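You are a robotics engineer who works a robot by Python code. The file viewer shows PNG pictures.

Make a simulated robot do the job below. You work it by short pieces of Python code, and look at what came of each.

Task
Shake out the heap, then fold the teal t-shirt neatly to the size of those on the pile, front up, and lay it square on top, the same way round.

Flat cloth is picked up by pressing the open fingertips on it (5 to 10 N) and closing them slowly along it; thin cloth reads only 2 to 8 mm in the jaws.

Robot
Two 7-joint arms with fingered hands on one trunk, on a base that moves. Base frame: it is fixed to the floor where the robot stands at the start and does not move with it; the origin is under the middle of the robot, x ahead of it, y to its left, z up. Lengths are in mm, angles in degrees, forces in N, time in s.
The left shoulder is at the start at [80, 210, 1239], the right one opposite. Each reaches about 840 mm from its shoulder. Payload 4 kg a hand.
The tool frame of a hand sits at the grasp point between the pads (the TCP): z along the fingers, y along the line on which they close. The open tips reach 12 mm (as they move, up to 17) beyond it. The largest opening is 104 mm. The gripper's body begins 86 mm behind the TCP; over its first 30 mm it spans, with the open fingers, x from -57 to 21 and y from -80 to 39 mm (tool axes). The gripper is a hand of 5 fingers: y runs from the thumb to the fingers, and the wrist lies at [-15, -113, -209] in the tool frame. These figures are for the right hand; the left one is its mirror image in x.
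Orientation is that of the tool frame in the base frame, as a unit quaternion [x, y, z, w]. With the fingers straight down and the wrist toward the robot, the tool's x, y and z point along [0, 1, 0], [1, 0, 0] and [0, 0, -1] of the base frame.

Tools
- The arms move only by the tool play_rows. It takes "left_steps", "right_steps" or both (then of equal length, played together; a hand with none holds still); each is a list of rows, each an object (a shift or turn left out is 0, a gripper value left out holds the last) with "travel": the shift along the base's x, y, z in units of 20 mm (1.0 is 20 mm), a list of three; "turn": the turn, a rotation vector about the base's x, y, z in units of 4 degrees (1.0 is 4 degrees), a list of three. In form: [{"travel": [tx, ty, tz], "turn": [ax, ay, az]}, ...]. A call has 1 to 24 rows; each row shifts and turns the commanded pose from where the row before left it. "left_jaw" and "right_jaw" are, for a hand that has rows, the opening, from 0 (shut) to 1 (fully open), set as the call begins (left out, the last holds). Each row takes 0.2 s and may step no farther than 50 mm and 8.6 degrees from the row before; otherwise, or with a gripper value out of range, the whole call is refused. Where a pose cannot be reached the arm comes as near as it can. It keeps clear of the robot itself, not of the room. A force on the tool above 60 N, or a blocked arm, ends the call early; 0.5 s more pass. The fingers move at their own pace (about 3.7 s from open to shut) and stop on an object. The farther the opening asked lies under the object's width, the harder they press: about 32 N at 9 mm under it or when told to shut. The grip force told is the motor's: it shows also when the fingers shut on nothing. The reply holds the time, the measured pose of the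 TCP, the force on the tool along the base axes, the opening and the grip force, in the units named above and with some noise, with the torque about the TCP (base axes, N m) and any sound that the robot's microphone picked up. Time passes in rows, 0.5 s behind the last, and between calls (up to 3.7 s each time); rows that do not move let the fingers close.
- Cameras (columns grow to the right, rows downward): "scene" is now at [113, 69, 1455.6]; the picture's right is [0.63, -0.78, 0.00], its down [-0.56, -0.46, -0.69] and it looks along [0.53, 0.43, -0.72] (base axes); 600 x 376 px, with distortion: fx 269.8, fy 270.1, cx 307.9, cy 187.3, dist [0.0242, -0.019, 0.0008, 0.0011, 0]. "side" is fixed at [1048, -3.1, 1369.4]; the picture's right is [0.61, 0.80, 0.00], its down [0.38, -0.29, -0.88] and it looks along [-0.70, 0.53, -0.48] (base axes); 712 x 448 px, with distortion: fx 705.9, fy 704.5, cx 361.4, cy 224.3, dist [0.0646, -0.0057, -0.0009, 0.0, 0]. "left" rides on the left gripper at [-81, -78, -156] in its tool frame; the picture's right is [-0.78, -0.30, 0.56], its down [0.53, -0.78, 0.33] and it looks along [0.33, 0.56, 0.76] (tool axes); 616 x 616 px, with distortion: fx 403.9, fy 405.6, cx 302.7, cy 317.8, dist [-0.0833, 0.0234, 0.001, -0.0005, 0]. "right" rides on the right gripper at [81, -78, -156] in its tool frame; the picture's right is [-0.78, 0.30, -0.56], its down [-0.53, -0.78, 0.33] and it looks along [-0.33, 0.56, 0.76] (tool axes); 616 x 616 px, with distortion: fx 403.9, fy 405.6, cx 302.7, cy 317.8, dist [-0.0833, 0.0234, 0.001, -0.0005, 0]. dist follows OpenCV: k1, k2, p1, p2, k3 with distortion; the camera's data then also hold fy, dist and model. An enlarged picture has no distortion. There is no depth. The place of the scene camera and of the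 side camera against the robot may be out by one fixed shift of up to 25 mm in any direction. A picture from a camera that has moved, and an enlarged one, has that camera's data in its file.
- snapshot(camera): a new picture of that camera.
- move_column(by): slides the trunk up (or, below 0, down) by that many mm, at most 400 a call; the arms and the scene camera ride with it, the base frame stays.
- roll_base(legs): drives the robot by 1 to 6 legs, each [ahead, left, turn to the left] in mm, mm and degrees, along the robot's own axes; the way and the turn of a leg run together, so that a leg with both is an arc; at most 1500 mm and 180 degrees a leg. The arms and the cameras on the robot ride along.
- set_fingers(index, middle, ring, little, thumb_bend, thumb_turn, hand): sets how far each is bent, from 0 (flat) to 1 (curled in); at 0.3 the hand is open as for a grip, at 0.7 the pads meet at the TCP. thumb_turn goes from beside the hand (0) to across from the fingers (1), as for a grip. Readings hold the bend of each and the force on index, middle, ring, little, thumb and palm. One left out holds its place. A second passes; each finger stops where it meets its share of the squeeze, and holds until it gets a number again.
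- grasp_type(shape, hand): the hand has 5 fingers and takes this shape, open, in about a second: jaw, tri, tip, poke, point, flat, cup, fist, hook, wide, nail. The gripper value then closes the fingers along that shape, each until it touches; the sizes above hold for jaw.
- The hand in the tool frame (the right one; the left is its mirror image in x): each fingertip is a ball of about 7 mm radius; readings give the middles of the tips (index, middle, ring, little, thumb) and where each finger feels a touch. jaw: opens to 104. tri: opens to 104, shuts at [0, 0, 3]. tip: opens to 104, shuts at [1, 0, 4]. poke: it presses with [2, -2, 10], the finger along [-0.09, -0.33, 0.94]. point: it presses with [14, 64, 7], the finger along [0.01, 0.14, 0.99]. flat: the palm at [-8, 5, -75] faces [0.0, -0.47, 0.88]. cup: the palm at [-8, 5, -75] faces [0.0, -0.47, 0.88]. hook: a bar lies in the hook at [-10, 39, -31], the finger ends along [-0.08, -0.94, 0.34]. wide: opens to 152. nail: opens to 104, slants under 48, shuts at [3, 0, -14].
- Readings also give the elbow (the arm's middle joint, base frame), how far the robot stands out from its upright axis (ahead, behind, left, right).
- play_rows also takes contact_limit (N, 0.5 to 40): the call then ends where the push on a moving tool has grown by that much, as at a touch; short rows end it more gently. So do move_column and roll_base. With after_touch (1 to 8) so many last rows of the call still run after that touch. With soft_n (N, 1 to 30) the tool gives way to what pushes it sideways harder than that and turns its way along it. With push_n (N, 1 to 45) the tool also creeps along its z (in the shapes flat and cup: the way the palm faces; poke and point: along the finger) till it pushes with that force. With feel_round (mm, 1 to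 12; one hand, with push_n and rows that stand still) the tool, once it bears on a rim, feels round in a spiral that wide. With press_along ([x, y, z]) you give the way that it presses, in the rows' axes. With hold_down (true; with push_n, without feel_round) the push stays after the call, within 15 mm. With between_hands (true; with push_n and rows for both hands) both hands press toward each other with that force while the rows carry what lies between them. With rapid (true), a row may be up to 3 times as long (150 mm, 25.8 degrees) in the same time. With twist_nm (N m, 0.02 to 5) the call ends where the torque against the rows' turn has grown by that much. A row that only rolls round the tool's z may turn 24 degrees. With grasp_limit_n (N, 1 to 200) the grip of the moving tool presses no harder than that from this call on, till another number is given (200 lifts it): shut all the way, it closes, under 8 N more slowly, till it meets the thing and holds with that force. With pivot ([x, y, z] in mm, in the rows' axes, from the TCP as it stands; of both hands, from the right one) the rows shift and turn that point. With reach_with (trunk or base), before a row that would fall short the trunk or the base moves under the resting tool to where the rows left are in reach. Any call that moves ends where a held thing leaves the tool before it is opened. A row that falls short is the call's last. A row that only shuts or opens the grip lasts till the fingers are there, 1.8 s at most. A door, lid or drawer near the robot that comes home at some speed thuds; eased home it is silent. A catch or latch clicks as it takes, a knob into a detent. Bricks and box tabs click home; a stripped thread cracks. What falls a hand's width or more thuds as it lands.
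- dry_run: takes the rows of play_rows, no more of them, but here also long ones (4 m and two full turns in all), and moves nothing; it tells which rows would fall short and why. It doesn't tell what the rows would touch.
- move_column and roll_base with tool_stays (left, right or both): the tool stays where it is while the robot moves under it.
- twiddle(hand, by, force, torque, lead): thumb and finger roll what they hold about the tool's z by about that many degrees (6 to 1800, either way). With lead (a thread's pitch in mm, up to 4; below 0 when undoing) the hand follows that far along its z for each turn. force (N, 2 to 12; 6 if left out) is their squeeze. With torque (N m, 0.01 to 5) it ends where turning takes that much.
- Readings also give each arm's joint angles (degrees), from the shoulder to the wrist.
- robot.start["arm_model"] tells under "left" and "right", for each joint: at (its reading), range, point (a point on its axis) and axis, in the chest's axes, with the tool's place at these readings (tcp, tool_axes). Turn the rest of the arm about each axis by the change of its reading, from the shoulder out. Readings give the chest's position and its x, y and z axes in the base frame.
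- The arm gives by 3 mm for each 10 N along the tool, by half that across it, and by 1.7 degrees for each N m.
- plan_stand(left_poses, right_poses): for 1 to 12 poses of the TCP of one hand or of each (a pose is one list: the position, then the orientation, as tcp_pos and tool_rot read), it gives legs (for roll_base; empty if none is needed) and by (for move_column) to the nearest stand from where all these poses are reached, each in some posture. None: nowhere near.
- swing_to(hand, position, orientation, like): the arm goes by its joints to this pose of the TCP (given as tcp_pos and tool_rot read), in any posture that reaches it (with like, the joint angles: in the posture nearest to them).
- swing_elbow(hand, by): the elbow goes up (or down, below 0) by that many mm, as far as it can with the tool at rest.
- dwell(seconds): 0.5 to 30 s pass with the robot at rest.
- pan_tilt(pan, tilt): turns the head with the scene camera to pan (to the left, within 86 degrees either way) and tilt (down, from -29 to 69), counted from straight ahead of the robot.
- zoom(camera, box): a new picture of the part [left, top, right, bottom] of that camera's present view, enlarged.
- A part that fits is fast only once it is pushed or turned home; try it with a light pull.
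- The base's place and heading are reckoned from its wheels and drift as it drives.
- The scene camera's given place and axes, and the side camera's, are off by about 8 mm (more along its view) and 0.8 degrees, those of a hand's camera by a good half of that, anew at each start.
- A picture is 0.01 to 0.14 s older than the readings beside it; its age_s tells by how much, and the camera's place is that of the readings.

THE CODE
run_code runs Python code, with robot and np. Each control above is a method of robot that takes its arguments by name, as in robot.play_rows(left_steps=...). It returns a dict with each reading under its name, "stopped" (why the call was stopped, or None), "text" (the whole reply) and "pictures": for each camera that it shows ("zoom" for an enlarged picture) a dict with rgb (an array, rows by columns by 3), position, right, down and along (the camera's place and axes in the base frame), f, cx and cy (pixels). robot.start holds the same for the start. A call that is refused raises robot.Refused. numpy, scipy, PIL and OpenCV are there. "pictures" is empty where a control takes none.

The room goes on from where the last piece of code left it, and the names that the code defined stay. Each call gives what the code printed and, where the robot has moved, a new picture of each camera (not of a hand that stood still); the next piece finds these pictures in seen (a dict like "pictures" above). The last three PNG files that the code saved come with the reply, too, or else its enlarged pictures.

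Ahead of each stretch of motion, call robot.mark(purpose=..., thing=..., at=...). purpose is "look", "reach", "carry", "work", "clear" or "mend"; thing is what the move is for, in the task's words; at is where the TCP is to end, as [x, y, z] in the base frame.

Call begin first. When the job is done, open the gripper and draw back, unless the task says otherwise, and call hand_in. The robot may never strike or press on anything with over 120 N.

Request:
begin()

```text
The code runs in /workdir/runs/start0.
time_s: 0.0
left_tcp_pos: [284.0, 371.1, 1141.7]
left_tool_rot: [0.706, 0.708, -0.001, 0.0]
left_wrist_force: [0.0, 0.0, 0.0]
left_ft_torque: [0.0, 0.0, 0.0]
left_grip_width: 103.7
left_gripper_force: 0.0
left_shape: jaw
left_bend: [0.3, 0.3, 0.3, 0.3, 0.3, 0.97]
left_finger forces: [0.0, 0.1, 0.0, 0.0, 0.0, 0.1]
left_fingertips: [[-6.4, 57.7, 2.8], [10.8, 58.8, 3.8], [28.4, 59.5, 0.0], [42.4, 56.2, -19.3], [0.1, -59.2, 1.6]]
left_joint angles: [-80.0, -66.6, 144.4, 128.4, 90.2, -111.2, 14.5]
left_elbow: [22.0, 473.0, 1106.0]
right_tcp_pos: [419.7, 84.9, 1070.9]
right_tool_rot: [0.707, 0.707, -0.001, 0.0]
right_wrist_force: [0.0, 0.0, 0.0]
right_ft_torque: [0.0, 0.0, 0.0]
right_grip_width: 103.7
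right_gripper_force: 0.0
right_shape: jaw
right_bend: [0.3, 0.3, 0.3, 0.3, 0.3, 0.97]
right_finger forces: [0.0, 0.1, 0.0, 0.0, 0.0, 0.1]
right_fingertips: [[5.5, 58.4, 2.8], [-10.6, 58.8, 3.5], [-28.3, 58.4, -0.6], [-42.6, 57.4, -19.2], [-0.1, -59.0, 1.4]]
right_joint angles: [-81.6, 56.5, 41.7, 98.9, -59.8, -98.3, 10.4]
right_elbow: [102.0, 31.0, 1062.0]
trunk travel left (down, up): [-614.0, 226.0]
robot x, y, heading: [2.6, 1.0, 0.2]
stands out: [500.0, 270.0, 540.0, 290.0]
chest position: [1.6, 2.4, 1239.4]
chest axes: [[1.0, 0.0, -0.0013], [0.0, 1.0, -0.002], [0.0013, 0.002, 1.0]]
head pan, tilt: [39.2, 46.3]
at 0 s; pictures: scene, right, left, side
```

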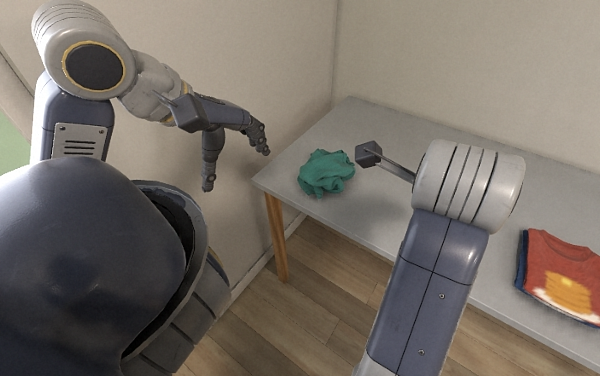

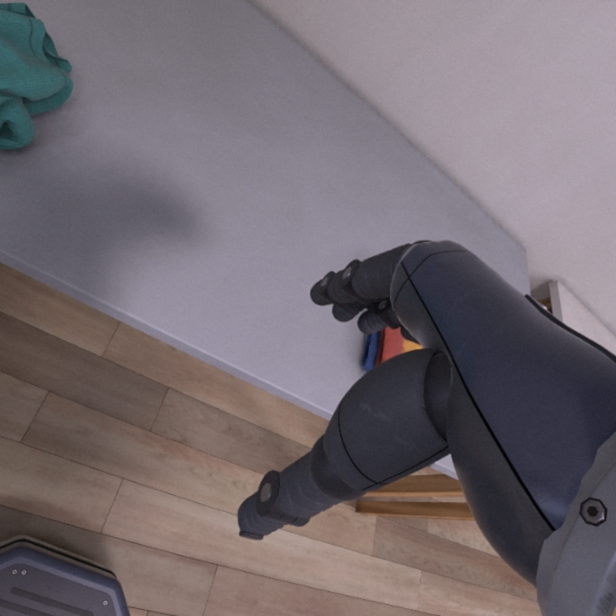

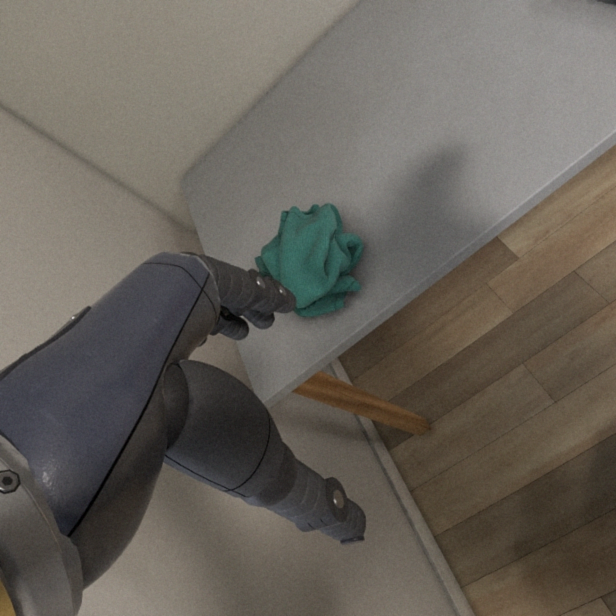

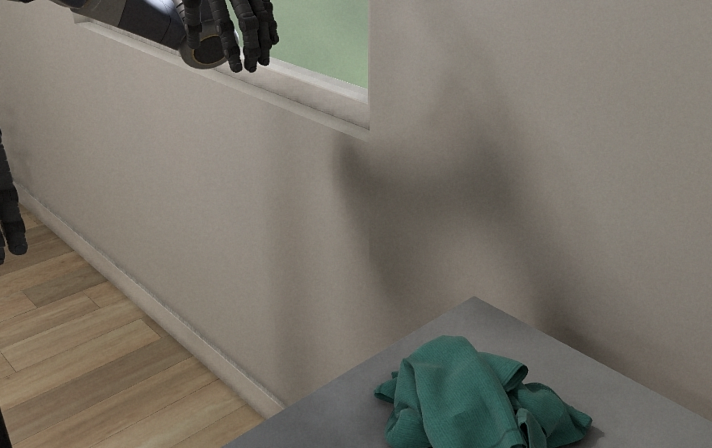

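```python
import numpy as np, cv2, json
from PIL import Image
S=robot.start
print(S.keys())
for k,v in S['pictures'].items():
    print(k,{a:(b if a!='rgb' else b.shape) for a,b in v.items()})
print(S['arm_model'])
print([m for m in dir(robot) if not m.startswith('_')])
z=robot.zoom(camera='scene',box=[480,200,600,340])
print(z['text'])
z=robot.zoom(camera='scene',box=[240,80,400,220])
```

```text
dict_keys(['stopped', 'text', 'time_s', 'left_tcp_pos', 'left_tool_rot', 'left_wrist_force', 'left_ft_torque', 'left_grip_width', 'left_gripper_force', 'left_shape', 'left_bend', 'left_finger forces', 'left_fingertips', 'left_joint angles', 'left_elbow', 'right_tcp_pos', 'right_tool_rot', 'right_wrist_force', 'right_ft_torque', 'right_grip_width', 'right_gripper_force', 'right_shape', 'right_bend', 'right_finger forces', 'right_fingertips', 'right_joint angles', 'right_elbow', 'trunk travel left (down, up)', 'robot x, y, heading', 'stands out', 'chest position', 'chest axes', 'head pan, tilt', 'pictures', 'arm_model'])
scene {'position': array([ 113. ,   69. , 1455.6]), 'right': array([ 6.317e-01, -7.752e-01,  7.000e-04]), 'down': array([-0.5618, -0.4584, -0.6887]), 'along': array([ 0.5342,  0.4346, -0.725 ]), 'f': 269.8, 'cx': 307.9, 'cy': 187.3, 'fy': 270.1, 'dist': array([ 0.0242, -0.019 ,  0.0008,  0.0011,  0.    ]), 'model': 'radial', 'age_s': 0.07, 'rgb': (376, 600, 3)}
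right {'position': array([ 341.2,  166. , 1227.5]), 'right': array([ 0.2966, -0.7753,  0.5577]), 'down': array([-0.7772, -0.5353, -0.3309]), 'along': array([ 0.555 , -0.3353, -0.7613]), 'f': 403.9, 'cx': 302.7, 'cy': 317.8, 'fy': 405.6, 'dist': array([-0.0833,  0.0234,  0.001 , -0.0005,  0.    ]), 'model': 'radial', 'age_s': 0.093, 'rgb': (616, 616, 3)}
left {'position': array([ 207.7,  290.1, 1297.7]), 'right': array([-0.2956, -0.7774, -0.5553]), 'down': array([-0.778 ,  0.5332, -0.3323]), 'along': array([ 0.5545,  0.3338, -0.7624]), 'f': 403.9, 'cx': 302.7, 'cy': 317.8, 'fy': 405.6, 'dist': array([-0.0833,  0.0234,  0.001 , -0.0005,  0.    ]), 'model': 'radial', 'age_s': 0.101, 'rgb': (616, 616, 3)}
side {'position': array([1048. ,   -3.1, 1369.4]), 'right': array([0.6066, 0.795 , 0.    ]), 'down': array([ 0.3779, -0.2884, -0.8798]), 'along': array([-0.6994,  0.5337, -0.4754]), 'f': 705.9, 'cx': 361.4, 'cy': 224.3, 'fy': 704.5, 'dist': array([ 0.0646, -0.0057, -0.0009,  0.    ,  0.    ]), 'model': 'radial', 'age_s': 0.078, 'rgb': (448, 712, 3)}
{'left': {'at': [-79.97, -66.65, 144.44, 128.36, 90.21, -111.17, 14.49], 'range': [[-107.0, 107.0], [-66.0, 124.0], [-147.0, 147.0], [2.0, 147.0], [-164.0, 164.0], [-115.0, 115.0], [-172.0, 172.0]], 'point': [[78.3, 207.4, 70.6], [78.4, 207.6, 0.6], [64.1, 289.0, -34.9], [20.3, 470.7, -132.8], [64.7, 428.8, -56.1], [167.3, 381.0, 113.6], [209.5, 381.2, 57.8]], 'axis': [[-0.0013, -0.002, 1.0], [-0.9847, -0.1741, -0.0016], [0.1594, -0.9048, 0.3949], [0.8419, -0.0843, -0.533], [-0.5031, 0.2342, -0.8319], [-0.198, -0.9682, -0.1528], [-0.6027, -0.0027, 0.7979]], 'slides': [False, False, False, False, False, False, False], 'tcp': [281.1, 366.7, -95.5], 'tool_axes': [[-0.0017, 1.0, 0.0021], [1.0, 0.0017, 0.0012], [0.0012, 0.0021, -1.0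]]}, 'right': {'at': [-81.57, 56.54, 41.66, 98.89, -59.8, -98.3, 10.42], 'range': [[-107.0, 107.0], [-66.0, 124.0], [-147.0, 147.0], [2.0, 147.0], [-164.0, 164.0], [-115.0, 115.0], [-172.0, 172.0]], 'point': [[78.3, -212.6, 69.8], [78.4, -212.4, -0.2], [89.5, -138.1, -49.7], [101.0, 29.3, -177.6], [162.5, 29.0, -101.2], [303.2, 65.2, 42.0], [345.4, 65.3, -13.8]], 'axis': [[0.0013, 0.002, -1.0], [0.9892, -0.1466, 0.001], [0.123, 0.8263, -0.5496], [0.686, -0.471, -0.5546], [0.6895, 0.1773, 0.7023], [0.1442, -0.9838, 0.1068], [0.6028, 0.0018, -0.7979]], 'slides': [False, False, False, False, False, False, False], 'tcp': [416.9, 80.7, -167.0], 'tool_axes': [[0.0001, 1.0, 0.0023], [1.0, -0.0001, 0.0013], [0.0013, 0.0023, -1.0]]}}
['Refused', 'start']
2.68 times; it has an f, cx and cy of its own
at 0 s; pictures: 002_zoom.png, 003_zoom.png
```

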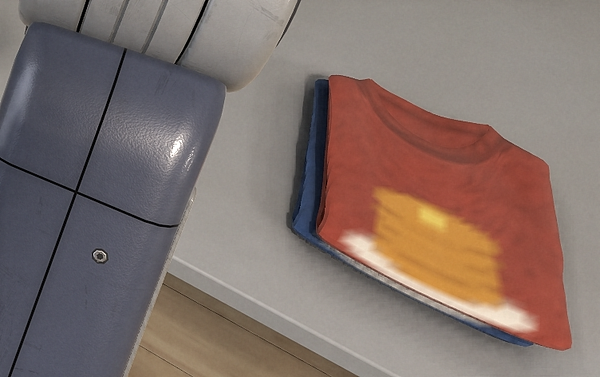

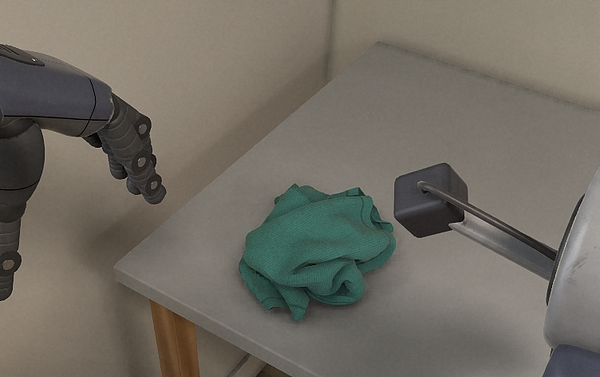

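```python
from scipy.spatial.transform import Rotation as R
def K(c): return np.array([[c['f'],0,c['cx']],[0,c.get('fy',c['f']),c['cy']],[0,0,1.]])
def D(c):
    d=c.get('dist',None)
    return np.zeros(5) if d is None else np.array(d,float)
def ray(c,u,v):
    p=cv2.undistortPoints(np.array([[[u,v]]],float),K(c),D(c))[0,0]
    d=p[0]*np.array(c['right'])+p[1]*np.array(c['down'])+np.array(c['along'])
    return np.array(c['position'],float),d/np.linalg.norm(d)
def onz(c,u,v,z):
    o,d=ray(c,u,v); return o+d*(z-o[2])/d[2]
def proj(c,P):
    P=np.atleast_2d(np.array(P,float))-np.array(c['position'])
    Q=np.stack([P@np.array(c['right']),P@np.array(c['down']),P@np.array(c['along'])],1)
    return cv2.projectPoints(Q,np.zeros(3),np.zeros(3),K(c),D(c))[0][:,0]
def tri(*obs):
    A=np.zeros((3,3));b=np.zeros(3);rs=[]
    for c,u,v in obs:
        o,d=ray(c,u,v);M=np.eye(3)-np.outer(d,d);A+=M;b+=M@o;rs.append((o,M))
    p=np.linalg.solve(A,b)
    return p.round(1),[round(float(np.linalg.norm(M@(p-o))),1) for o,M in rs]
P0=S['pictures']
print('near-left',tri((P0['scene'],252,180),(P0['side'],474,297),(P0['left'],266,403)))
print('near-left',tri((P0['scene'],252,180),(P0['side'],474,297)))
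print('far-left',tri((P0['scene'],351,96),(P0['left'],183,178)))
for z in (700,730,760):
    print(z,[onz(P0['scene'],*p,z).round() for p in [(252,180),(351,96),(392,262),(560,355),(600,172),(327,175),(528,229),(523,290)]])
    print('  r',[onz(P0['right'],*p,z).round() for p in [(0,252),(330,413),(250,0),(526,250),(365,335),(362,368)]])
```

```text
near-left (array([485.4, 623.1, 804.6]), [11.4, 2.3, 13.0])
near-left (array([492.7, 619.2, 813.1]), [1.8, 1.8])
far-left (array([1357.3,  770.2,  704.7]), [7.0, 7.0])
700 [array([561., 719., 700.]), array([1377.,  783.,  700.]), array([589., 125., 700.]), array([ 622., -305.,  700.]), array([1488., -343.,  700.]), array([772., 505., 700.]), array([ 986., -169.,  700.]), array([ 744., -199.,  700.])]
  r [array([551., 334., 700.]), array([ 599., -172.,  700.]), array([1420.,  364.,  700.]), array([1509., -766.,  700.]), array([ 776., -200.,  700.]), array([ 709., -212.,  700.])]
730 [array([543., 693., 730.]), array([1327.,  755.,  730.]), array([570., 123., 730.]), array([ 602., -290.,  730.]), array([1434., -327.,  730.]), array([745., 488., 730.]), array([ 952., -159.,  730.]), array([ 719., -189.,  730.])]
  r [array([539., 324., 730.]), array([ 585., -153.,  730.]), array([1358.,  353.,  730.]), array([1443., -713.,  730.]), array([ 751., -179.,  730.]), array([ 688., -190.,  730.])]
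760 [array([525., 667., 760.]), array([1277.,  727.,  760.]), array([551., 121., 760.]), array([ 582., -275.,  760.]), array([1379., -310.,  760.]), array([719., 471., 760.]), array([ 917., -150.,  760.]), array([ 694., -178.,  760.])]
  r [array([528., 315., 760.]), array([ 570., -134.,  760.]), array([1297.,  341.,  760.]), array([1377., -660.,  760.]), array([ 726., -158.,  760.]), array([ 667., -169.,  760.])]
at 0 s; pictures: none, as the robot has not moved
```

```python
Z={}
def zm(cam,box,name=None):
    r=robot.zoom(camera=cam,box=box); c=r['pictures']['zoom']
    if name: Z[name]=c
    return c
zm('scene',[235,160,295,200],'a');zm('left',[220,350,330,460],'b');zm('side',[360,270,610,448],'c')
print({k:v for k,v in Z['a'].items() if k!='rgb'})
```

```text
{'position': array([ 113. ,   69. , 1455.6]), 'right': array([ 6.317e-01, -7.752e-01,  7.000e-04]), 'down': array([-0.5618, -0.4584, -0.6887]), 'along': array([ 0.5342,  0.4346, -0.725 ]), 'f': 2538.3, 'cx': 703.2, 'cy': 256.8, 'age_s': 0.07}
at 0 s; pictures: 004_zoom.png, 005_zoom.png, 006_zoom.png
```

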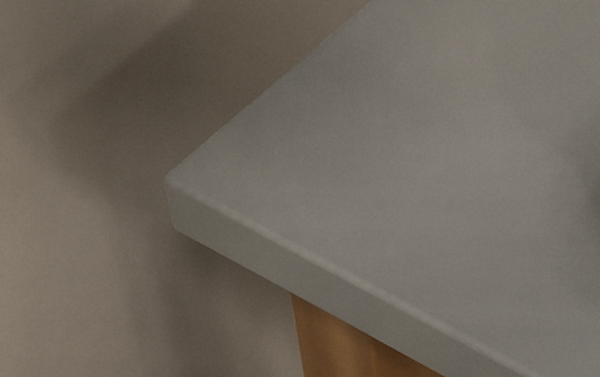

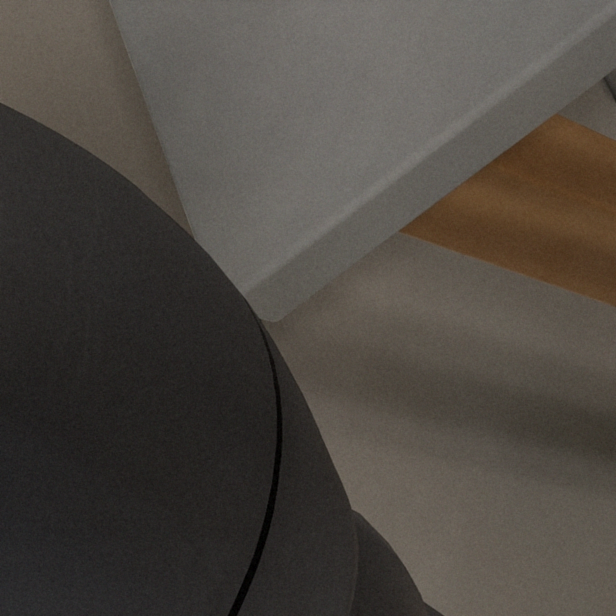

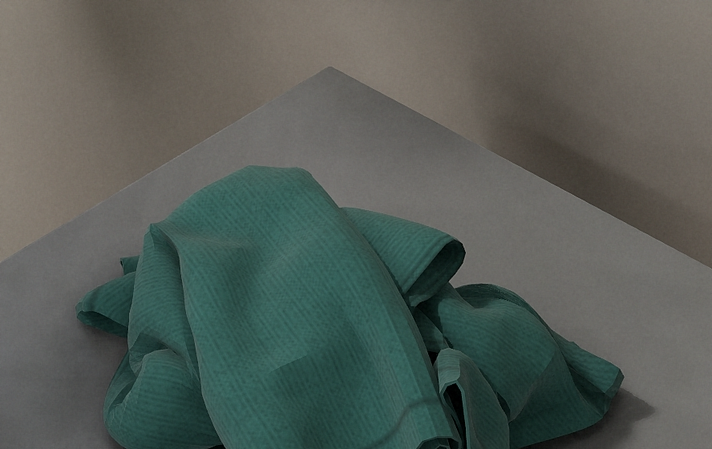

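```python
print(tri((Z['a'],166,179),(Z['c'],331,67)))
print(tri((Z['b'],228,305),(Z['c'],331,67)))
print(tri((Z['a'],166,179),(Z['b'],228,305),(Z['c'],331,67)))
for z in (780,800,810,820):
    print(z,[onz(P0['scene'],*p,z).round() for p in [(252,180),(351,96),(392,262),(560,355),(600,172),(327,175),(528,229),(523,290)]])
    print('  r',[onz(P0['right'],*p,z).round() for p in [(0,252),(330,413),(250,0),(526,250),(365,335),(362,368)]])
    print('  l',[onz(P0['left'],*p,z).round() for p in [(262,404),(616,137),(183,178),(358,0),(310,260)]])
    print('  s',[onz(P0['side'],*p,z).round() for p in [(474,297),(226,447),(711,425)]])
```

```text
(array([491.8, 622.6, 814. ]), [3.6, 3.6])
(array([477.8, 633.9, 797.4]), [1.3, 1.3])
(array([484.8, 628.5, 806.3]), [11.6, 11.0, 1.8])
780 [array([513., 650., 780.]), array([1243.,  708.,  780.]), array([538., 119., 780.]), array([ 568., -265.,  780.]), array([1343., -299.,  780.]), array([702., 459., 780.]), array([ 894., -144.,  780.]), array([ 677., -171.,  780.])]
  r [array([520., 308., 780.]), array([ 560., -121.,  780.]), array([1256.,  334.,  780.]), array([1332., -624.,  780.]), array([ 710., -144.,  780.]), array([ 653., -155.,  780.])]
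  l [array([486., 641., 780.]), array([539.,  17., 780.]), array([1200.,  702.,  780.]), array([1258.,   92.,  780.]), array([679., 464., 780.])]
  s [array([461., 653., 780.]), array([502., 226., 780.]), array([804., 682., 780.])]
800 [array([501., 633., 800.]), array([1210.,  689.,  800.]), array([526., 118., 800.]), array([ 555., -256.,  800.]), array([1306., -289.,  800.]), array([684., 448., 800.]), array([ 871., -137.,  800.]), array([ 661., -164.,  800.])]
  r [array([512., 302., 800.]), array([ 550., -108.,  800.]), array([1215.,  326.,  800.]), array([1288., -589.,  800.]), array([ 693., -130.,  800.]), array([ 639., -140.,  800.])]
  l [array([476., 627., 800.]), array([526.,  28., 800.]), array([1161.,  686.,  800.]), array([1217.,   99.,  800.]), array([661., 457., 800.])]
  s [array([481., 631., 800.]), array([520., 218., 800.]), array([812., 659., 800.])]
810 [array([495., 624., 810.]), array([1193.,  679.,  810.]), array([519., 117., 810.]), array([ 548., -251.,  810.]), array([1288., -283.,  810.]), array([676., 442., 810.]), array([ 859., -134.,  810.]), array([ 652., -160.,  810.])]
  r [array([508., 299., 810.]), array([ 545., -102.,  810.]), array([1195.,  323.,  810.]), array([1266., -571.,  810.]), array([ 685., -124.,  810.]), array([ 632., -133.,  810.])]
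  l [array([470., 620., 810.]), array([520.,  33., 810.]), array([1142.,  679.,  810.]), array([1197.,  103.,  810.]), array([652., 454., 810.])]
  s [array([491., 620., 810.]), array([530., 214., 810.]), array([816., 648., 810.])]
820 [array([490., 616., 820.]), array([1176.,  670.,  820.]), array([513., 116., 820.]), array([ 541., -246.,  820.]), array([1270., -278.,  820.]), array([667., 436., 820.]), array([ 848., -131.,  820.]), array([ 644., -157.,  820.])]
  r [array([504., 296., 820.]), array([540., -95., 820.]), array([1174.,  319.,  820.]), array([1244., -554.,  820.]), array([ 677., -117.,  820.]), array([ 625., -126.,  820.])]
  l [array([465., 614., 820.]), array([513.,  39., 820.]), array([1123.,  671.,  820.]), array([1177.,  107.,  820.]), array([643., 451., 820.])]
  s [array([501., 609., 820.]), array([539., 210., 820.]), array([820., 636., 820.])]
at 0 s; pictures: none, as the robot has not moved
```

```python
zm('left',[240,190,380,330],'hl');zm('scene',[285,140,370,205],'hs');zm('right',[0,0,160,160],'hr')
for p in [(329,76),(548,165),(571,349),(316,234)]:
    pass
```

```text
at 0 s; pictures: 007_zoom.png, 008_zoom.png, 009_zoom.png
```

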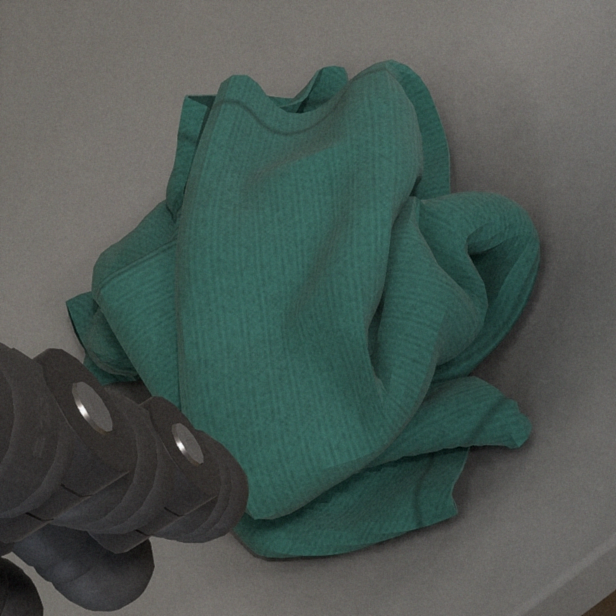

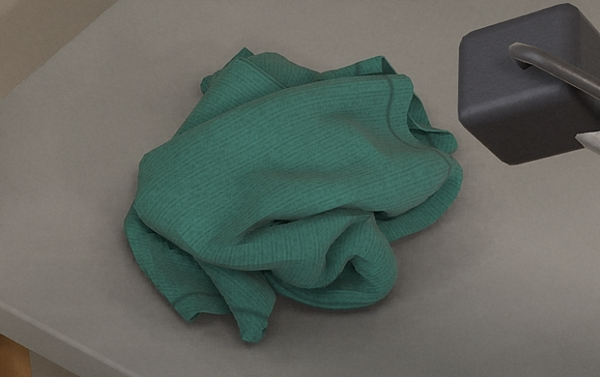

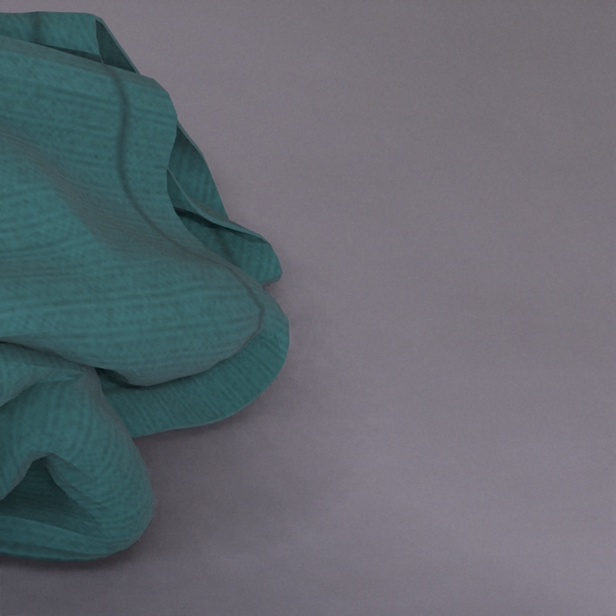

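```python
c=zm('scene',[480,200,600,340],'p0')
for z in (820,830,840):
    q=[onz(c,*p,z) for p in [(329,76),(548,165),(571,349),(316,234)]]
    print(z,np.round(q).tolist(),[round(np.linalg.norm(q[i]-q[(i+1)%4])) for i in range(4)])
print('blue low',[onz(c,*p,800).round() for p in [(292,228),(530,347)]])
# wall foot
print('wall',[onz(P0['left'],*p,0).round() for p in [(335,362),(466,600)]],[onz(P0['side'],*p,0).round() for p in [(25,208),(268,420)]],[onz(P0['scene'],*p,0).round() for p in [(232,303),(303,222)]])
print('leg',onz(P0['left'],428,428,0).round(),onz(P0['scene'],283,281,0).round())
print('base',[onz(P0['right'],*p,150).round() for p in [(20,537),(110,570),(128,610)]])
# heap features
print(tri((Z['hl'],237,78),(Z['hs'],408,77),(Z['hr'],165,88)))
print(tri((Z['hl'],187,97),(Z['hs'],384,57),(Z['hr'],97,15)))
print(tri((Z['hl'],530,430),(Z['hs'],255,342)))
print(tri((Z['hl'],456,516),(Z['hs'],189,321)))
print(tri((Z['hl'],395,62),(Z['hs'],455,165),(Z['hr'],268,295)))
```

```text
820 [[849.0, -131.0, 820.0], [866.0, -315.0, 820.0], [673.0, -336.0, 820.0], [649.0, -156.0, 820.0]] [185, 194, 181, 202]
830 [[838.0, -128.0, 830.0], [854.0, -309.0, 830.0], [665.0, -329.0, 830.0], [641.0, -153.0, 830.0]] [182, 191, 178, 198]
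840 [[826.0, -125.0, 840.0], [842.0, -303.0, 840.0], [656.0, -323.0, 840.0], [632.0, -149.0, 840.0]] [179, 188, 175, 195]
blue low [array([ 658., -145.,  800.]), array([ 671., -322.,  800.])]
wall [array([894., 798.,   0.]), array([ 63., 701.,   0.])] [array([-1937.,   498.,     0.]), array([-238.,  663.,    0.])] [array([281., 721.,   0.]), array([919., 767.,   0.])]
leg [520. 588.   0.] [539. 594.   0.]
base [array([257., 112., 150.]), array([257., -89., 150.]), array([ 198., -165.,  150.])]
(array([770.5, 437.7, 833.5]), [10.8, 13.1, 3.6])
(array([769.6, 457.1, 841.5]), [9.6, 12.7, 4.8])
(array([577.3, 404.5, 785.6]), [10.4, 10.4])
(array([563.3, 441.9, 788.3]), [11.3, 11.3])
(array([735.7, 380.2, 820.2]), [11.4, 12.3, 3.3])
at 0 s; pictures: 010_zoom.png
```

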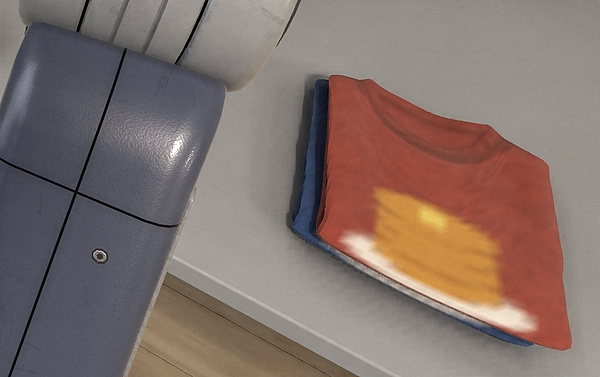

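```python
TH=np.radians(5.0)
RT=np.array([[np.cos(TH),-np.sin(TH),0],[np.sin(TH),np.cos(TH),0],[0,0,1]])
def toT(p): return np.array(p,float)@RT
def toB(p): return np.array(p,float)@RT.T
def onplane(c,u,v,n,d):
    o,r=ray(c,u,v); n=np.array(n,float); return o+r*(d-o@n)/(r@n)
for p in [(368,140),(368,128),(75,22),(368,95),(368,20)]:
    print(p,toT(onplane(P0['side'],*p,RT[:,1],690)).round())
print([toT(p).round() for p in [(894,798,0),(63,701,0),(-238,663,0),(281,721,0)]])
def tipsB(r,h):
    Rm=R.from_quat(r[h+'_tool_rot']).as_matrix()
    return np.array(r[h+'_tcp_pos'])+np.array(r[h+'_fingertips'])@Rm.T
def overlay(c,pts,fn,scale=1,col=(255,0,0),labels=None):
    im=np.ascontiguousarray(c['rgb']).copy()
    if scale!=1: im=cv2.resize(im,None,fx=scale,fy=scale,interpolation=cv2.INTER_CUBIC)
    for i,(u,v) in enumerate(proj(c,pts)):
        if abs(u)<5000 and abs(v)<5000:
            q=(int(round((u+.5)*scale-.5)),int(round((v+.5)*scale-.5)))
            cv2.circle(im,q,3,col,-1)
            if labels is not None: cv2.putText(im,str(labels[i]),(q[0]+5,q[1]-5),0,0.45,(255,255,0),1)
    Image.fromarray(im).save(fn)
c=zm('scene',[170,110,290,210],'ft'); overlay(c,tipsB(S,'left'),'a.png')
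c=zm('side',[0,0,320,280],'ft2'); overlay(c,np.vstack([tipsB(S,'left'),tipsB(S,'right')]),'b.png')
overlay(P0['left'],tipsB(S,'left'),'c.png')
```

```text
(368, 140) [200. 690. 914.]
(368, 128) [200. 690. 936.]
(75, 22) [-1016.   690.   911.]
(368, 95) [200. 690. 995.]
(368, 20) [ 199.  690. 1118.]
[array([960., 717.,   0.]), array([124., 693.,   0.]), array([-179.,  681.,    0.]), array([343., 694.,   0.])]
at 0 s; pictures: a.png, b.png, c.png
```

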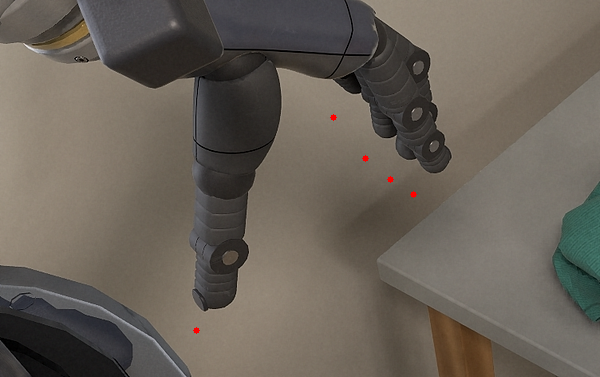

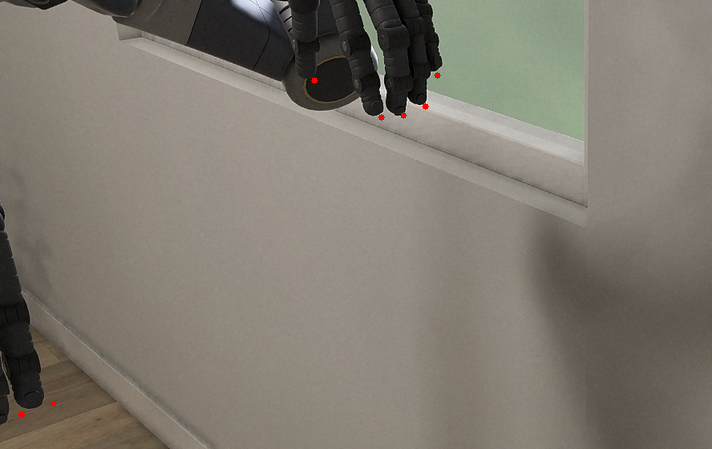

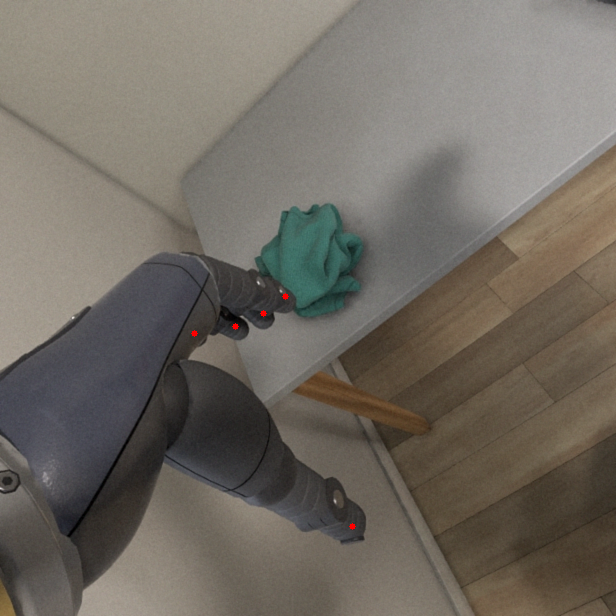

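```python
AM=S['arm_model']
for h in ('left','right'):
    P=np.array(AM[h]['point']); print(h,[round(np.linalg.norm(P[i+1]-P[i])) for i in range(6)],np.linalg.norm(P[3]-P[1]),np.linalg.norm(P[5]-P[3]))
LAST=[S]
def st(): return LAST[0]
def keep(r):
    d=dict(LAST[0]); d.update(r); LAST[0]=d; return r
R0=R.from_matrix(np.array([[0,1,0],[1,0,0],[0,0,-1.]]).T)
def ori(yaw=0,pitch=0,roll=0):
    # yaw about vertical in table frame; pitch>0 tips the fingers forward (away from wrist); roll about the closing line
    return R.from_euler('z',5+yaw,degrees=True)*R.from_euler('y',-pitch,degrees=True)*R.from_euler('x',roll,degrees=True)*R0
def pose(h,r=None):
    r=r or st(); return np.array(r[h+'_tcp_pos'],float),R.from_quat(r[h+'_tool_rot'])
def rows_from(p,q,path):
    out=[]
    for P,Q in path:
        out.append({'travel':((np.array(P)-p)/20).tolist(),'turn':(np.degrees((Q*q.inv()).as_rotvec())/4).tolist()})
        p,q=np.array(P,float),Q
    return out
def dry(h,path):
    p,q=pose(h)
    r=robot.dry_run(**{h+'_steps':rows_from(p,q,path)})
    return r['text']
for x in (280,330,700,760,800):
    for y in (100,250):
        print(x,y,dry('left',[(np.array([x,y,950.]),ori(-35)),(np.array([x,y,810.]),ori(-35))]))
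```

```text
left [70, 90, 211, 98, 204, 70] 300.6539206463139 300.6127908123671
right [70, 90, 211, 98, 204, 70] 300.666609386543 300.66228562957474
280 100 left hand would fall short: row 1, 2 (row 1: the arm would meet the robot's body; short by 221.0 mm and 20.0 degrees; another posture of the arm reaches the last pose; with reach_with the robot looks for a place from which the rows are in reach)
left fingertips at the last pose, as now bent (base frame): [[326.0, 65.0, 808.0], [335.0, 79.0, 807.0], [345.0, 93.0, 811.0], [350.0, 107.0, 830.0], [228.0, 128.0, 809.0]]
280 250 every row is in reach
left fingertips at the last pose, as now bent (base frame): [[326.0, 215.0, 808.0], [335.0, 229.0, 807.0], [345.0, 243.0, 811.0], [350.0, 257.0, 830.0], [228.0, 278.0, 809.0]]
330 100 left hand would fall short: row 1, 2 (row 1: the arm would meet the robot's body; short by 195.0 mm and 18.0 degrees; another posture of the arm reaches the last pose; with reach_with the robot looks for a place from which the rows are in reach)
left fingertips at the last pose, as now bent (base frame): [[376.0, 65.0, 808.0], [385.0, 79.0, 807.0], [395.0, 93.0, 811.0], [400.0, 107.0, 830.0], [278.0, 128.0, 809.0]]
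330 250 every row is in reach
left fingertips at the last pose, as now bent (base frame): [[376.0, 215.0, 808.0], [385.0, 229.0, 807.0], [395.0, 243.0, 811.0], [400.0, 257.0, 830.0], [278.0, 278.0, 809.0]]
700 100 left hand would fall short: row 1, 2 (row 1: joint 1, 2 at its end (1 is at the shoulder); short by 339.0 mm and 19.0 degrees; another posture of the arm reaches the last pose; with reach_with the robot looks for a place from which the rows are in reach)
left fingertips at the last pose, as now bent (base frame): [[746.0, 65.0, 808.0], [755.0, 79.0, 807.0], [765.0, 93.0, 811.0], [770.0, 107.0, 830.0], [648.0, 128.0, 809.0]]
700 250 left hand would fall short: row 1, 2 (row 1: joint 1, 2 at its end (1 is at the shoulder); short by 249.0 mm and 16.0 degrees; another posture of the arm reaches the last pose; with reach_with the robot looks for a place from which the rows are in reach)
left fingertips at the last pose, as now bent (base frame): [[746.0, 215.0, 808.0], [755.0, 229.0, 807.0], [765.0, 243.0, 811.0], [770.0, 257.0, 830.0], [648.0, 278.0, 809.0]]
760 100 left hand would fall short: row 1, 2 (row 1: joint 1, 2 at its end (1 is at the shoulder); short by 395.0 mm and 20.0 degrees; the last pose is in reach with the trunk moved by -150.0 mm; with reach_with the robot looks for a place from which the rows are in reach)
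left fingertips at the last pose, as now bent (base frame): [[806.0, 65.0, 808.0], [815.0, 79.0, 807.0], [825.0, 93.0, 811.0], [830.0, 107.0, 830.0], [708.0, 128.0, 809.0]]
760 250 left hand would fall short: row 1, 2 (row 1: joint 1, 2 at its end (1 is at the shoulder); short by 313.0 mm and 17.0 degrees; the last pose is in reach with the trunk moved by -200.0 mm; with reach_with the robot looks for a place from which the rows are in reach)
left fingertips at the last pose, as now bent (base frame): [[806.0, 215.0, 808.0], [815.0, 229.0, 807.0], [825.0, 243.0, 811.0], [830.0, 257.0, 830.0], [708.0, 278.0, 809.0]]
800 100 left hand would fall short: row 1, 2 (row 1: joint 1, 2 at its end (1 is at the shoulder); short by 433.0 mm and 21.0 degrees; no clear posture reaches the last pose from here; it does with the base 100.0 mm ahead and 0.0 to the left and the trunk moved by -150.0; with reach_with the robot looks for a place from which the rows are in reach)
left fingertips at the last pose, as now bent (base frame): [[846.0, 65.0, 808.0], [855.0, 79.0, 807.0], [865.0, 93.0, 811.0], [870.0, 107.0, 830.0], [748.0, 128.0, 809.0]]
800 250 left hand would fall short: row 1, 2 (row 1: joint 1, 2 at its end (1 is at the shoulder); short by 357.0 mm and 19.0 degrees; no clear posture reaches the last pose from here; it does with the base 100.0 mm ahead and 0.0 to the left and the trunk moved by -150.0; with reach_with the robot looks for a place from which the rows are in reach)
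left fingertips at the last pose, as now bent (base frame): [[846.0, 215.0, 808.0], [855.0, 229.0, 807.0], [865.0, 243.0, 811.0], [870.0, 257.0, 830.0], [748.0, 278.0, 809.0]]
at 0 s; pictures: scene, side
```

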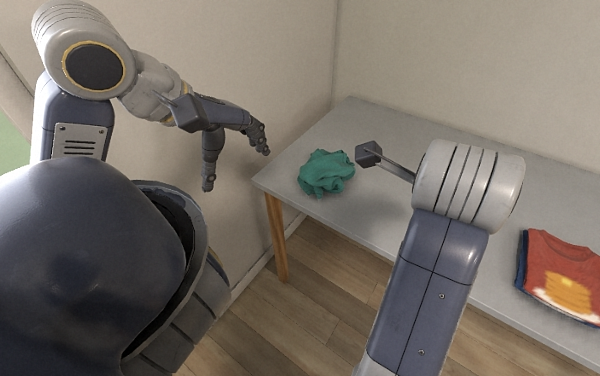

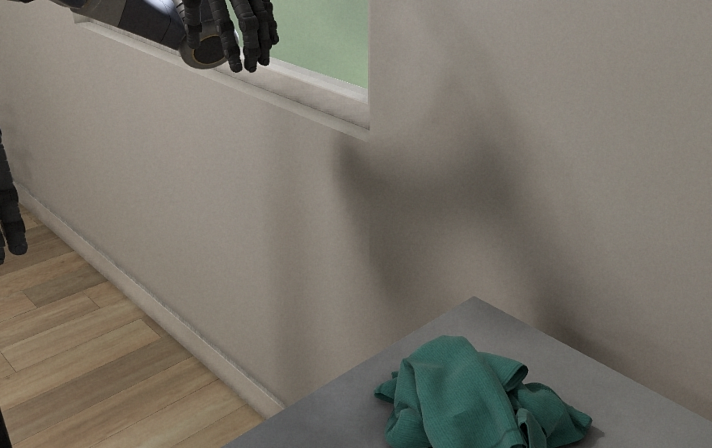

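```python
from scipy.optimize import least_squares
def fk(h,q):
    m=AM[h]; Rm=np.eye(3); t=np.zeros(3); pts=[]
    for i in range(7):
        a=np.array(m['axis'][i]);a/=np.linalg.norm(a);p=np.array(m['point'][i])
        pts.append(Rm@p+t)
        Ri=R.from_rotvec(a*np.radians(q[i]-m['at'][i])).as_matrix()
        t=Rm@(p-Ri@p)+t; Rm=Rm@Ri
    return Rm@np.array(m['tcp'])+t, Rm@np.array(m['tool_axes']).T, np.array(pts)
for h in ('left','right'):
    p,M,pts=fk(h,[0]*7); print(h,p.round(),M.round(2).T.tolist(),pts.round().tolist())
    p,M,pts=fk(h,[0,0,0,90,0,0,0]); print(h,p.round(),M.round(2).T.tolist(),pts.round().tolist())
def iks(h,p,Q,n=40,seed=0):
    # p,Q in chest frame
    rg=np.array(AM[h]['range']); rs=np.random.RandomState(seed); out=[]
    M=Q.as_matrix()
    def f(q):
        a,b,_=fk(h,q); return np.r_[a-p,200*R.from_matrix(b@M.T).as_rotvec()]
    for k in range(n):
        q0=rg[:,0]+rs.rand(7)*(rg[:,1]-rg[:,0])
        s=least_squares(f,q0,bounds=(rg[:,0],rg[:,1]),max_nfev=60)
        if s.cost<1:
            out.append((np.min(np.minimum(s.x-rg[:,0],rg[:,1]-s.x)),s.x,fk(h,s.x)[2][3]))
    out.sort(key=lambda t:-t[0]); return out
for h,sg in (('left',1),('right',-1)):
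    for m,q,e in iks(h,np.array([500,150*sg,-400.]),ori(-5-30*sg),25)[:12]: print(h,round(m),q.round().tolist(),e.round())
```

```text
left [  44.  194. -835.] [[0.0, 1.0, 0.0], [0.8, 0.0, -0.6], [-0.6, 0.0, -0.8]] [[78.0, 207.0, 71.0], [78.0, 208.0, 1.0], [78.0, 208.0, -89.0], [59.0, 208.0, -299.0], [79.0, 208.0, -395.0], [79.0, 209.0, -599.0], [79.0, 209.0, -669.0]]
left [ 594.  193. -314.] [[-0.0, 1.0, 0.0], [0.6, -0.0, 0.8], [0.8, 0.0, -0.6]] [[78.0, 207.0, 71.0], [78.0, 208.0, 1.0], [78.0, 208.0, -89.0], [59.0, 208.0, -299.0], [155.0, 208.0, -279.0], [359.0, 208.0, -279.0], [429.0, 208.0, -279.0]]
right [  44. -196. -836.] [[0.0, 1.0, 0.0], [0.8, 0.0, -0.6], [-0.6, 0.0, -0.8]] [[78.0, -213.0, 70.0], [78.0, -212.0, -0.0], [78.0, -212.0, -90.0], [59.0, -212.0, -300.0], [79.0, -212.0, -396.0], [79.0, -211.0, -600.0], [79.0, -211.0, -670.0]]
right [ 594. -197. -315.] [[-0.0, 1.0, 0.0], [0.6, -0.0, 0.8], [0.8, 0.0, -0.6]] [[78.0, -213.0, 70.0], [78.0, -212.0, -0.0], [78.0, -212.0, -90.0], [59.0, -212.0, -300.0], [155.0, -212.0, -280.0], [359.0, -212.0, -280.0], [429.0, -212.0, -280.0]]
left 50 [57.0, 31.0, -77.0, 93.0, 35.0, -63.0, -7.0] [ 146.  346. -257.]
left 44 [40.0, 18.0, -48.0, 93.0, 27.0, -71.0, -21.0] [ 130.  271. -289.]
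left 43 [31.0, 16.0, -35.0, 93.0, 24.0, -72.0, -25.0] [ 128.  251. -293.]
left 41 [17.0, 14.0, -18.0, 93.0, 22.0, -74.0, -28.0] [ 127.  229. -295.]
left 41 [16.0, 14.0, -17.0, 93.0, 22.0, -74.0, -29.0] [ 127.  228. -295.]
left 41 [10.0, 13.0, -10.0, 93.0, 21.0, -74.0, -30.0] [ 127.  221. -296.]
left 41 [9.0, 13.0, -8.0, 93.0, 20.0, -74.0, -30.0] [ 127.  219. -296.]
left 40 [-4.0, 13.0, 7.0, 93.0, 18.0, -75.0, -33.0] [ 128.  202. -296.]
left 39 [-16.0, 14.0, 21.0, 93.0, 16.0, -76.0, -36.0] [ 129.  187. -295.]
left 37 [-34.0, 17.0, 45.0, 93.0, 12.0, -78.0, -42.0] [ 133.  154. -290.]
left 36 [-45.0, 22.0, 60.0, 93.0, 8.0, -79.0, -48.0] [ 139.  124. -282.]
left 36 [-53.0, 31.0, 76.0, 93.0, 1.0, -79.0, -57.0] [ 153.   78. -260.]
right 51 [56.0, 32.0, -77.0, 93.0, 35.0, -63.0, -6.0] [ 148. -352. -257.]
right 44 [36.0, 17.0, -42.0, 94.0, 25.0, -71.0, -22.0] [ 130. -265. -292.]
right 43 [31.0, 16.0, -37.0, 94.0, 24.0, -72.0, -23.0] [ 129. -257. -293.]
right 41 [17.0, 14.0, -19.0, 94.0, 21.0, -74.0, -27.0] [ 128. -234. -296.]
right 41 [15.0, 14.0, -17.0, 94.0, 21.0, -74.0, -28.0] [ 128. -231. -296.]
right 41 [10.0, 13.0, -11.0, 94.0, 20.0, -74.0, -29.0] [ 128. -225. -297.]
right 40 [-1.0, 13.0, 3.0, 94.0, 18.0, -75.0, -32.0] [ 128. -210. -297.]
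right 39 [-16.0, 14.0, 21.0, 93.0, 16.0, -76.0, -35.0] [ 129. -190. -296.]
right 39 [-20.0, 14.0, 26.0, 94.0, 15.0, -76.0, -36.0] [ 130. -184. -295.]
right 36 [-48.0, 24.0, 65.0, 94.0, 6.0, -79.0, -49.0] [ 141. -115. -278.]
right 36 [-55.0, 35.0, 82.0, 94.0, -3.0, -79.0, -61.0] [ 160.  -61. -247.]
right 2 [-54.0, 55.0, 100.0, 93.0, 162.0, 75.0, 99.0] [ 207.    1. -168.]
at 0 s; pictures: none, as the robot has not moved
```

```python
def show(r,hs=('left','right')):
    print('t',r['time_s'],'stopped',r['stopped'])
    for h in hs:
        if h+'_tcp_pos' in r:
            print(' ',h,'T',toT(r[h+'_tcp_pos']).round(1),'F',r[h+'_wrist_force'],'w',r[h+'_grip_width'],'gf',r[h+'_gripper_force'],'ff',r[h+'_finger forces'],'q',np.round(r[h+'_joint angles']).tolist(),'elbT',toT(r[h+'_elbow']).round())
tgt=toB([250,90,0]); x,y,hd=S['robot x, y, heading']
d=R.from_euler('z',-hd,degrees=True).apply(tgt-np.array([x,y,0]))
robot.mark(purpose='reach',thing='teal t-shirt',at=[735,440,980])
r=keep(robot.roll_base(legs=[[float(d[0]),float(d[1]),5-hd]]))
print(r['text'])
```

```text
time_s: 2.5
left_tcp_pos: [482.9, 512.7, 1141.7]
left_tool_rot: [0.674, 0.738, -0.002, 0.001]
left_wrist_force: [-0.4, -1.0, -1.5]
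left_ft_torque: [0.25, -0.11, -0.03]
left_grip_width: 103.7
left_gripper_force: 0.1
left_shape: jaw
left_bend: [0.3, 0.3, 0.3, 0.3, 0.3, 0.97]
left_finger forces: [0.0, 0.1, 0.1, 0.0, 0.1, 0.0]
left_fingertips: [[-6.4, 57.7, 2.8], [10.8, 58.8, 3.8], [28.4, 59.5, 0.0], [42.4, 56.2, -19.3], [0.1, -59.2, 1.6]]
left_joint angles: [-80.0, -66.7, 144.5, 128.3, 90.3, -111.2, 14.6]
left_elbow: [213.0, 591.0, 1106.0]
right_tcp_pos: [643.6, 239.6, 1071.2]
right_tool_rot: [0.675, 0.738, -0.001, 0.0]
right_wrist_force: [0.8, -2.0, 1.5]
right_ft_torque: [0.44, 0.12, 0.33]
right_grip_width: 103.7
right_gripper_force: 0.0
right_shape: jaw
right_bend: [0.3, 0.3, 0.3, 0.3, 0.3, 0.97]
right_finger forces: [0.1, 0.0, 0.0, 0.1, 0.1, 0.0]
right_fingertips: [[5.5, 58.4, 2.8], [-10.6, 58.8, 3.5], [-28.3, 58.4, -0.6], [-42.6, 57.4, -19.2], [-0.1, -59.0, 1.4]]
right_joint angles: [-81.5, 56.6, 41.6, 98.9, -59.9, -98.4, 10.3]
right_elbow: [332.0, 159.0, 1062.0]
trunk travel left (down, up): [-614.0, 226.0]
robot x, y, heading: [235.2, 117.8, 5.0]
stands out: [500.0, 270.0, 540.0, 290.0]
chest position: [234.6, 120.7, 1239.4]
chest axes: [[0.996, 0.0888, -0.0014], [-0.0888, 0.996, -0.0021], [0.0013, 0.0022, 1.0]]
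head pan, tilt: [39.2, 46.3]
at 2 s; pictures: scene, right, left, side
```

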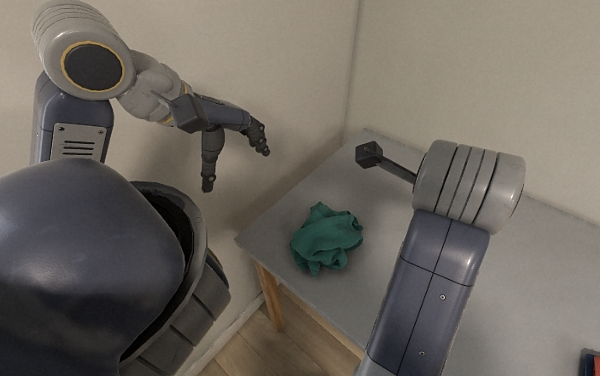

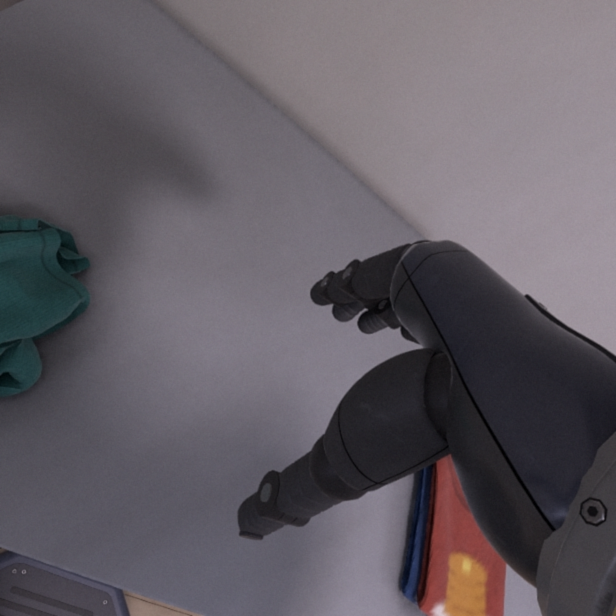

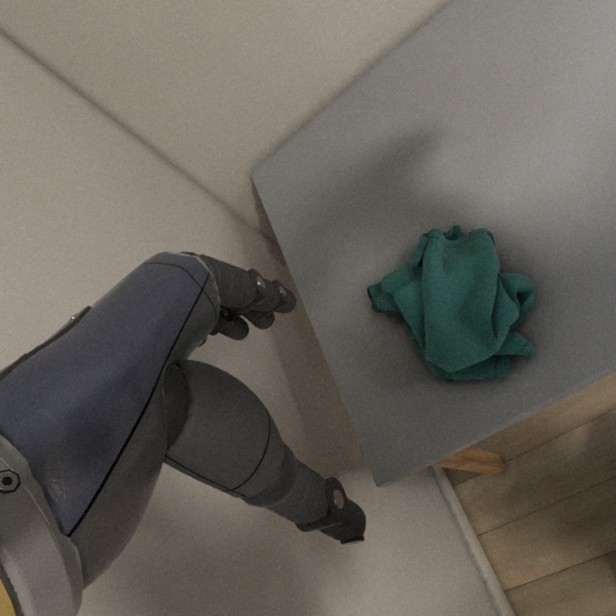

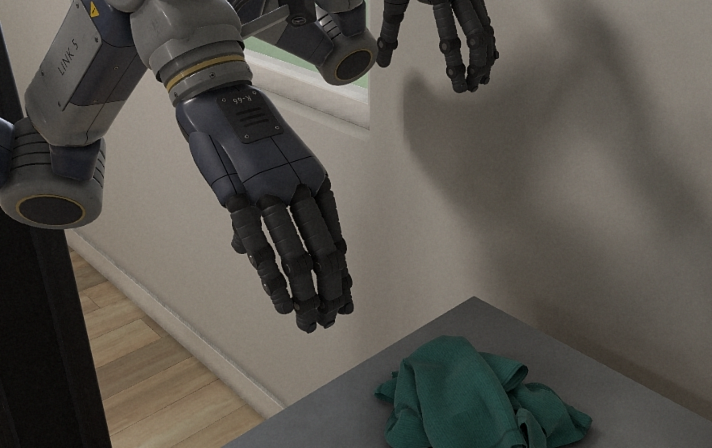

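```python
P1=dict(seen)
zm('left',[355,205,555,405],'hl');zm('right',[0,200,130,330],'hr');zm('side',[470,340,620,448],'hd')
print('corner',tri((P1['left'],377,485),(P1['side'],474,297)),'far',tri((P1['left'],251,174),(P0['left'],183,178)))
```

```text
corner (array([480.5, 633.8, 799.5]), [1.7, 1.7]) far (array([1176.6,  702.7,  787.7]), [9.3, 9.3])
at 2 s; pictures: 026_zoom.png, 027_zoom.png, 028_zoom.png
```

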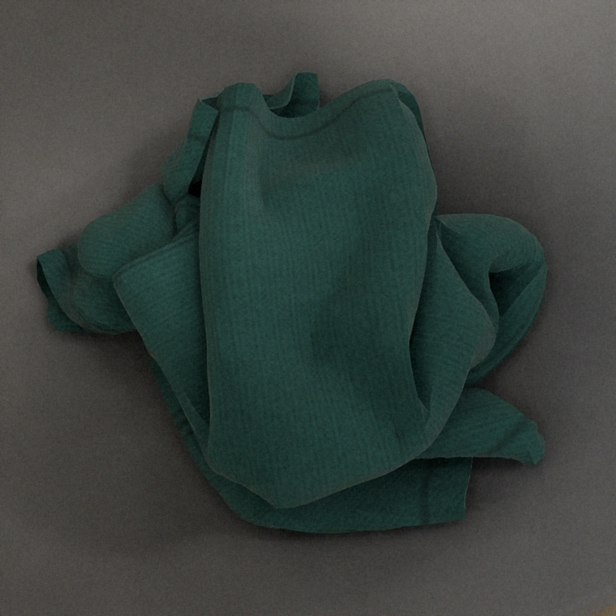

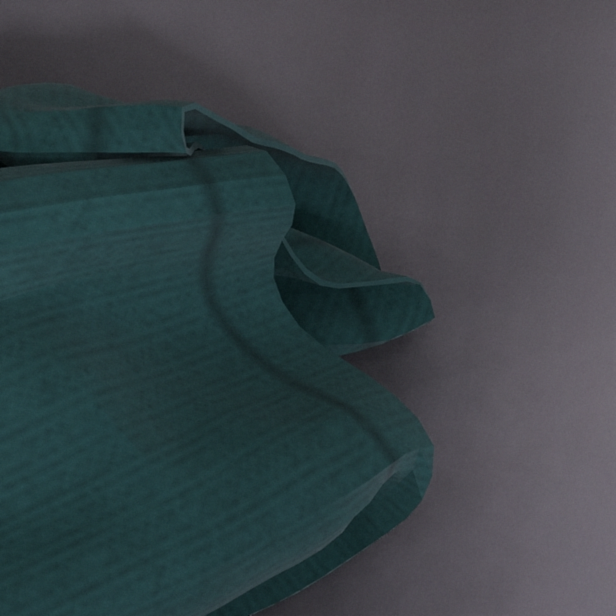

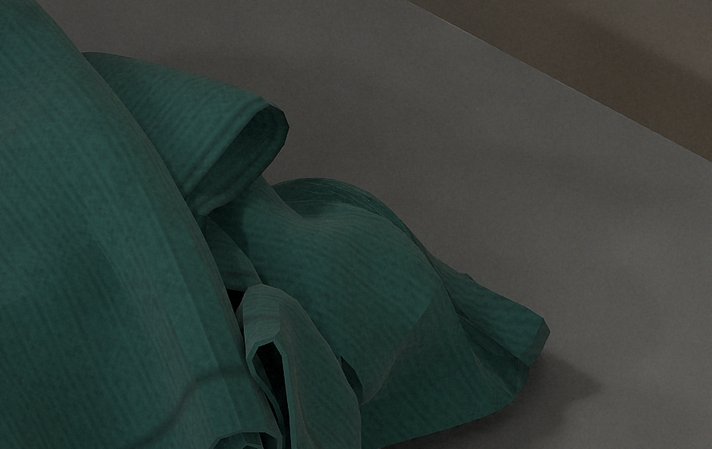

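```python
def T(*o):
    p,e=tri(*o); return toT(p).round(1).tolist(),e
print('seam/stitch',T((Z['hl'],236,109),(Z['hr'],213,189),(Z['hd'],212,378)))
print('seam/edge',T((Z['hl'],238,84),(Z['hr'],287,179)))
print('neigh corner',T((Z['hl'],199,100),(Z['hr'],190,107)))
print('dip edge',T((Z['hl'],288,117),(Z['hr'],290,312)))
print('right ridge',T((Z['hl'],385,80),(Z['hr'],425,440)))
print('low flap',T((Z['hl'],305,73),(Z['hr'],425,290)))
def bright(c,fn,g=2.2):
    im=np.clip(c['rgb'].astype(float)*g,0,255).astype(np.uint8); Image.fromarray(im).save(fn)
bright(zm('left',[410,220,490,300],'h2'),'a.png'); bright(Z['hr'],'b.png'); bright(Z['hd'],'c.png')
```

```text
seam/stitch ([760.2, 367.7, 854.9], [5.1, 4.7, 3.7])
seam/edge ([790.6, 364.8, 825.0], [0.2, 0.2])
neigh corner ([784.4, 382.8, 840.8], [0.2, 0.2])
dip edge ([778.0, 353.4, 796.1], [1.8, 1.8])
right ridge ([765.1, 312.9, 799.2], [0.6, 0.6])
low flap ([805.9, 335.8, 781.3], [0.7, 0.7])
at 2 s; pictures: a.png, b.png, c.png
```

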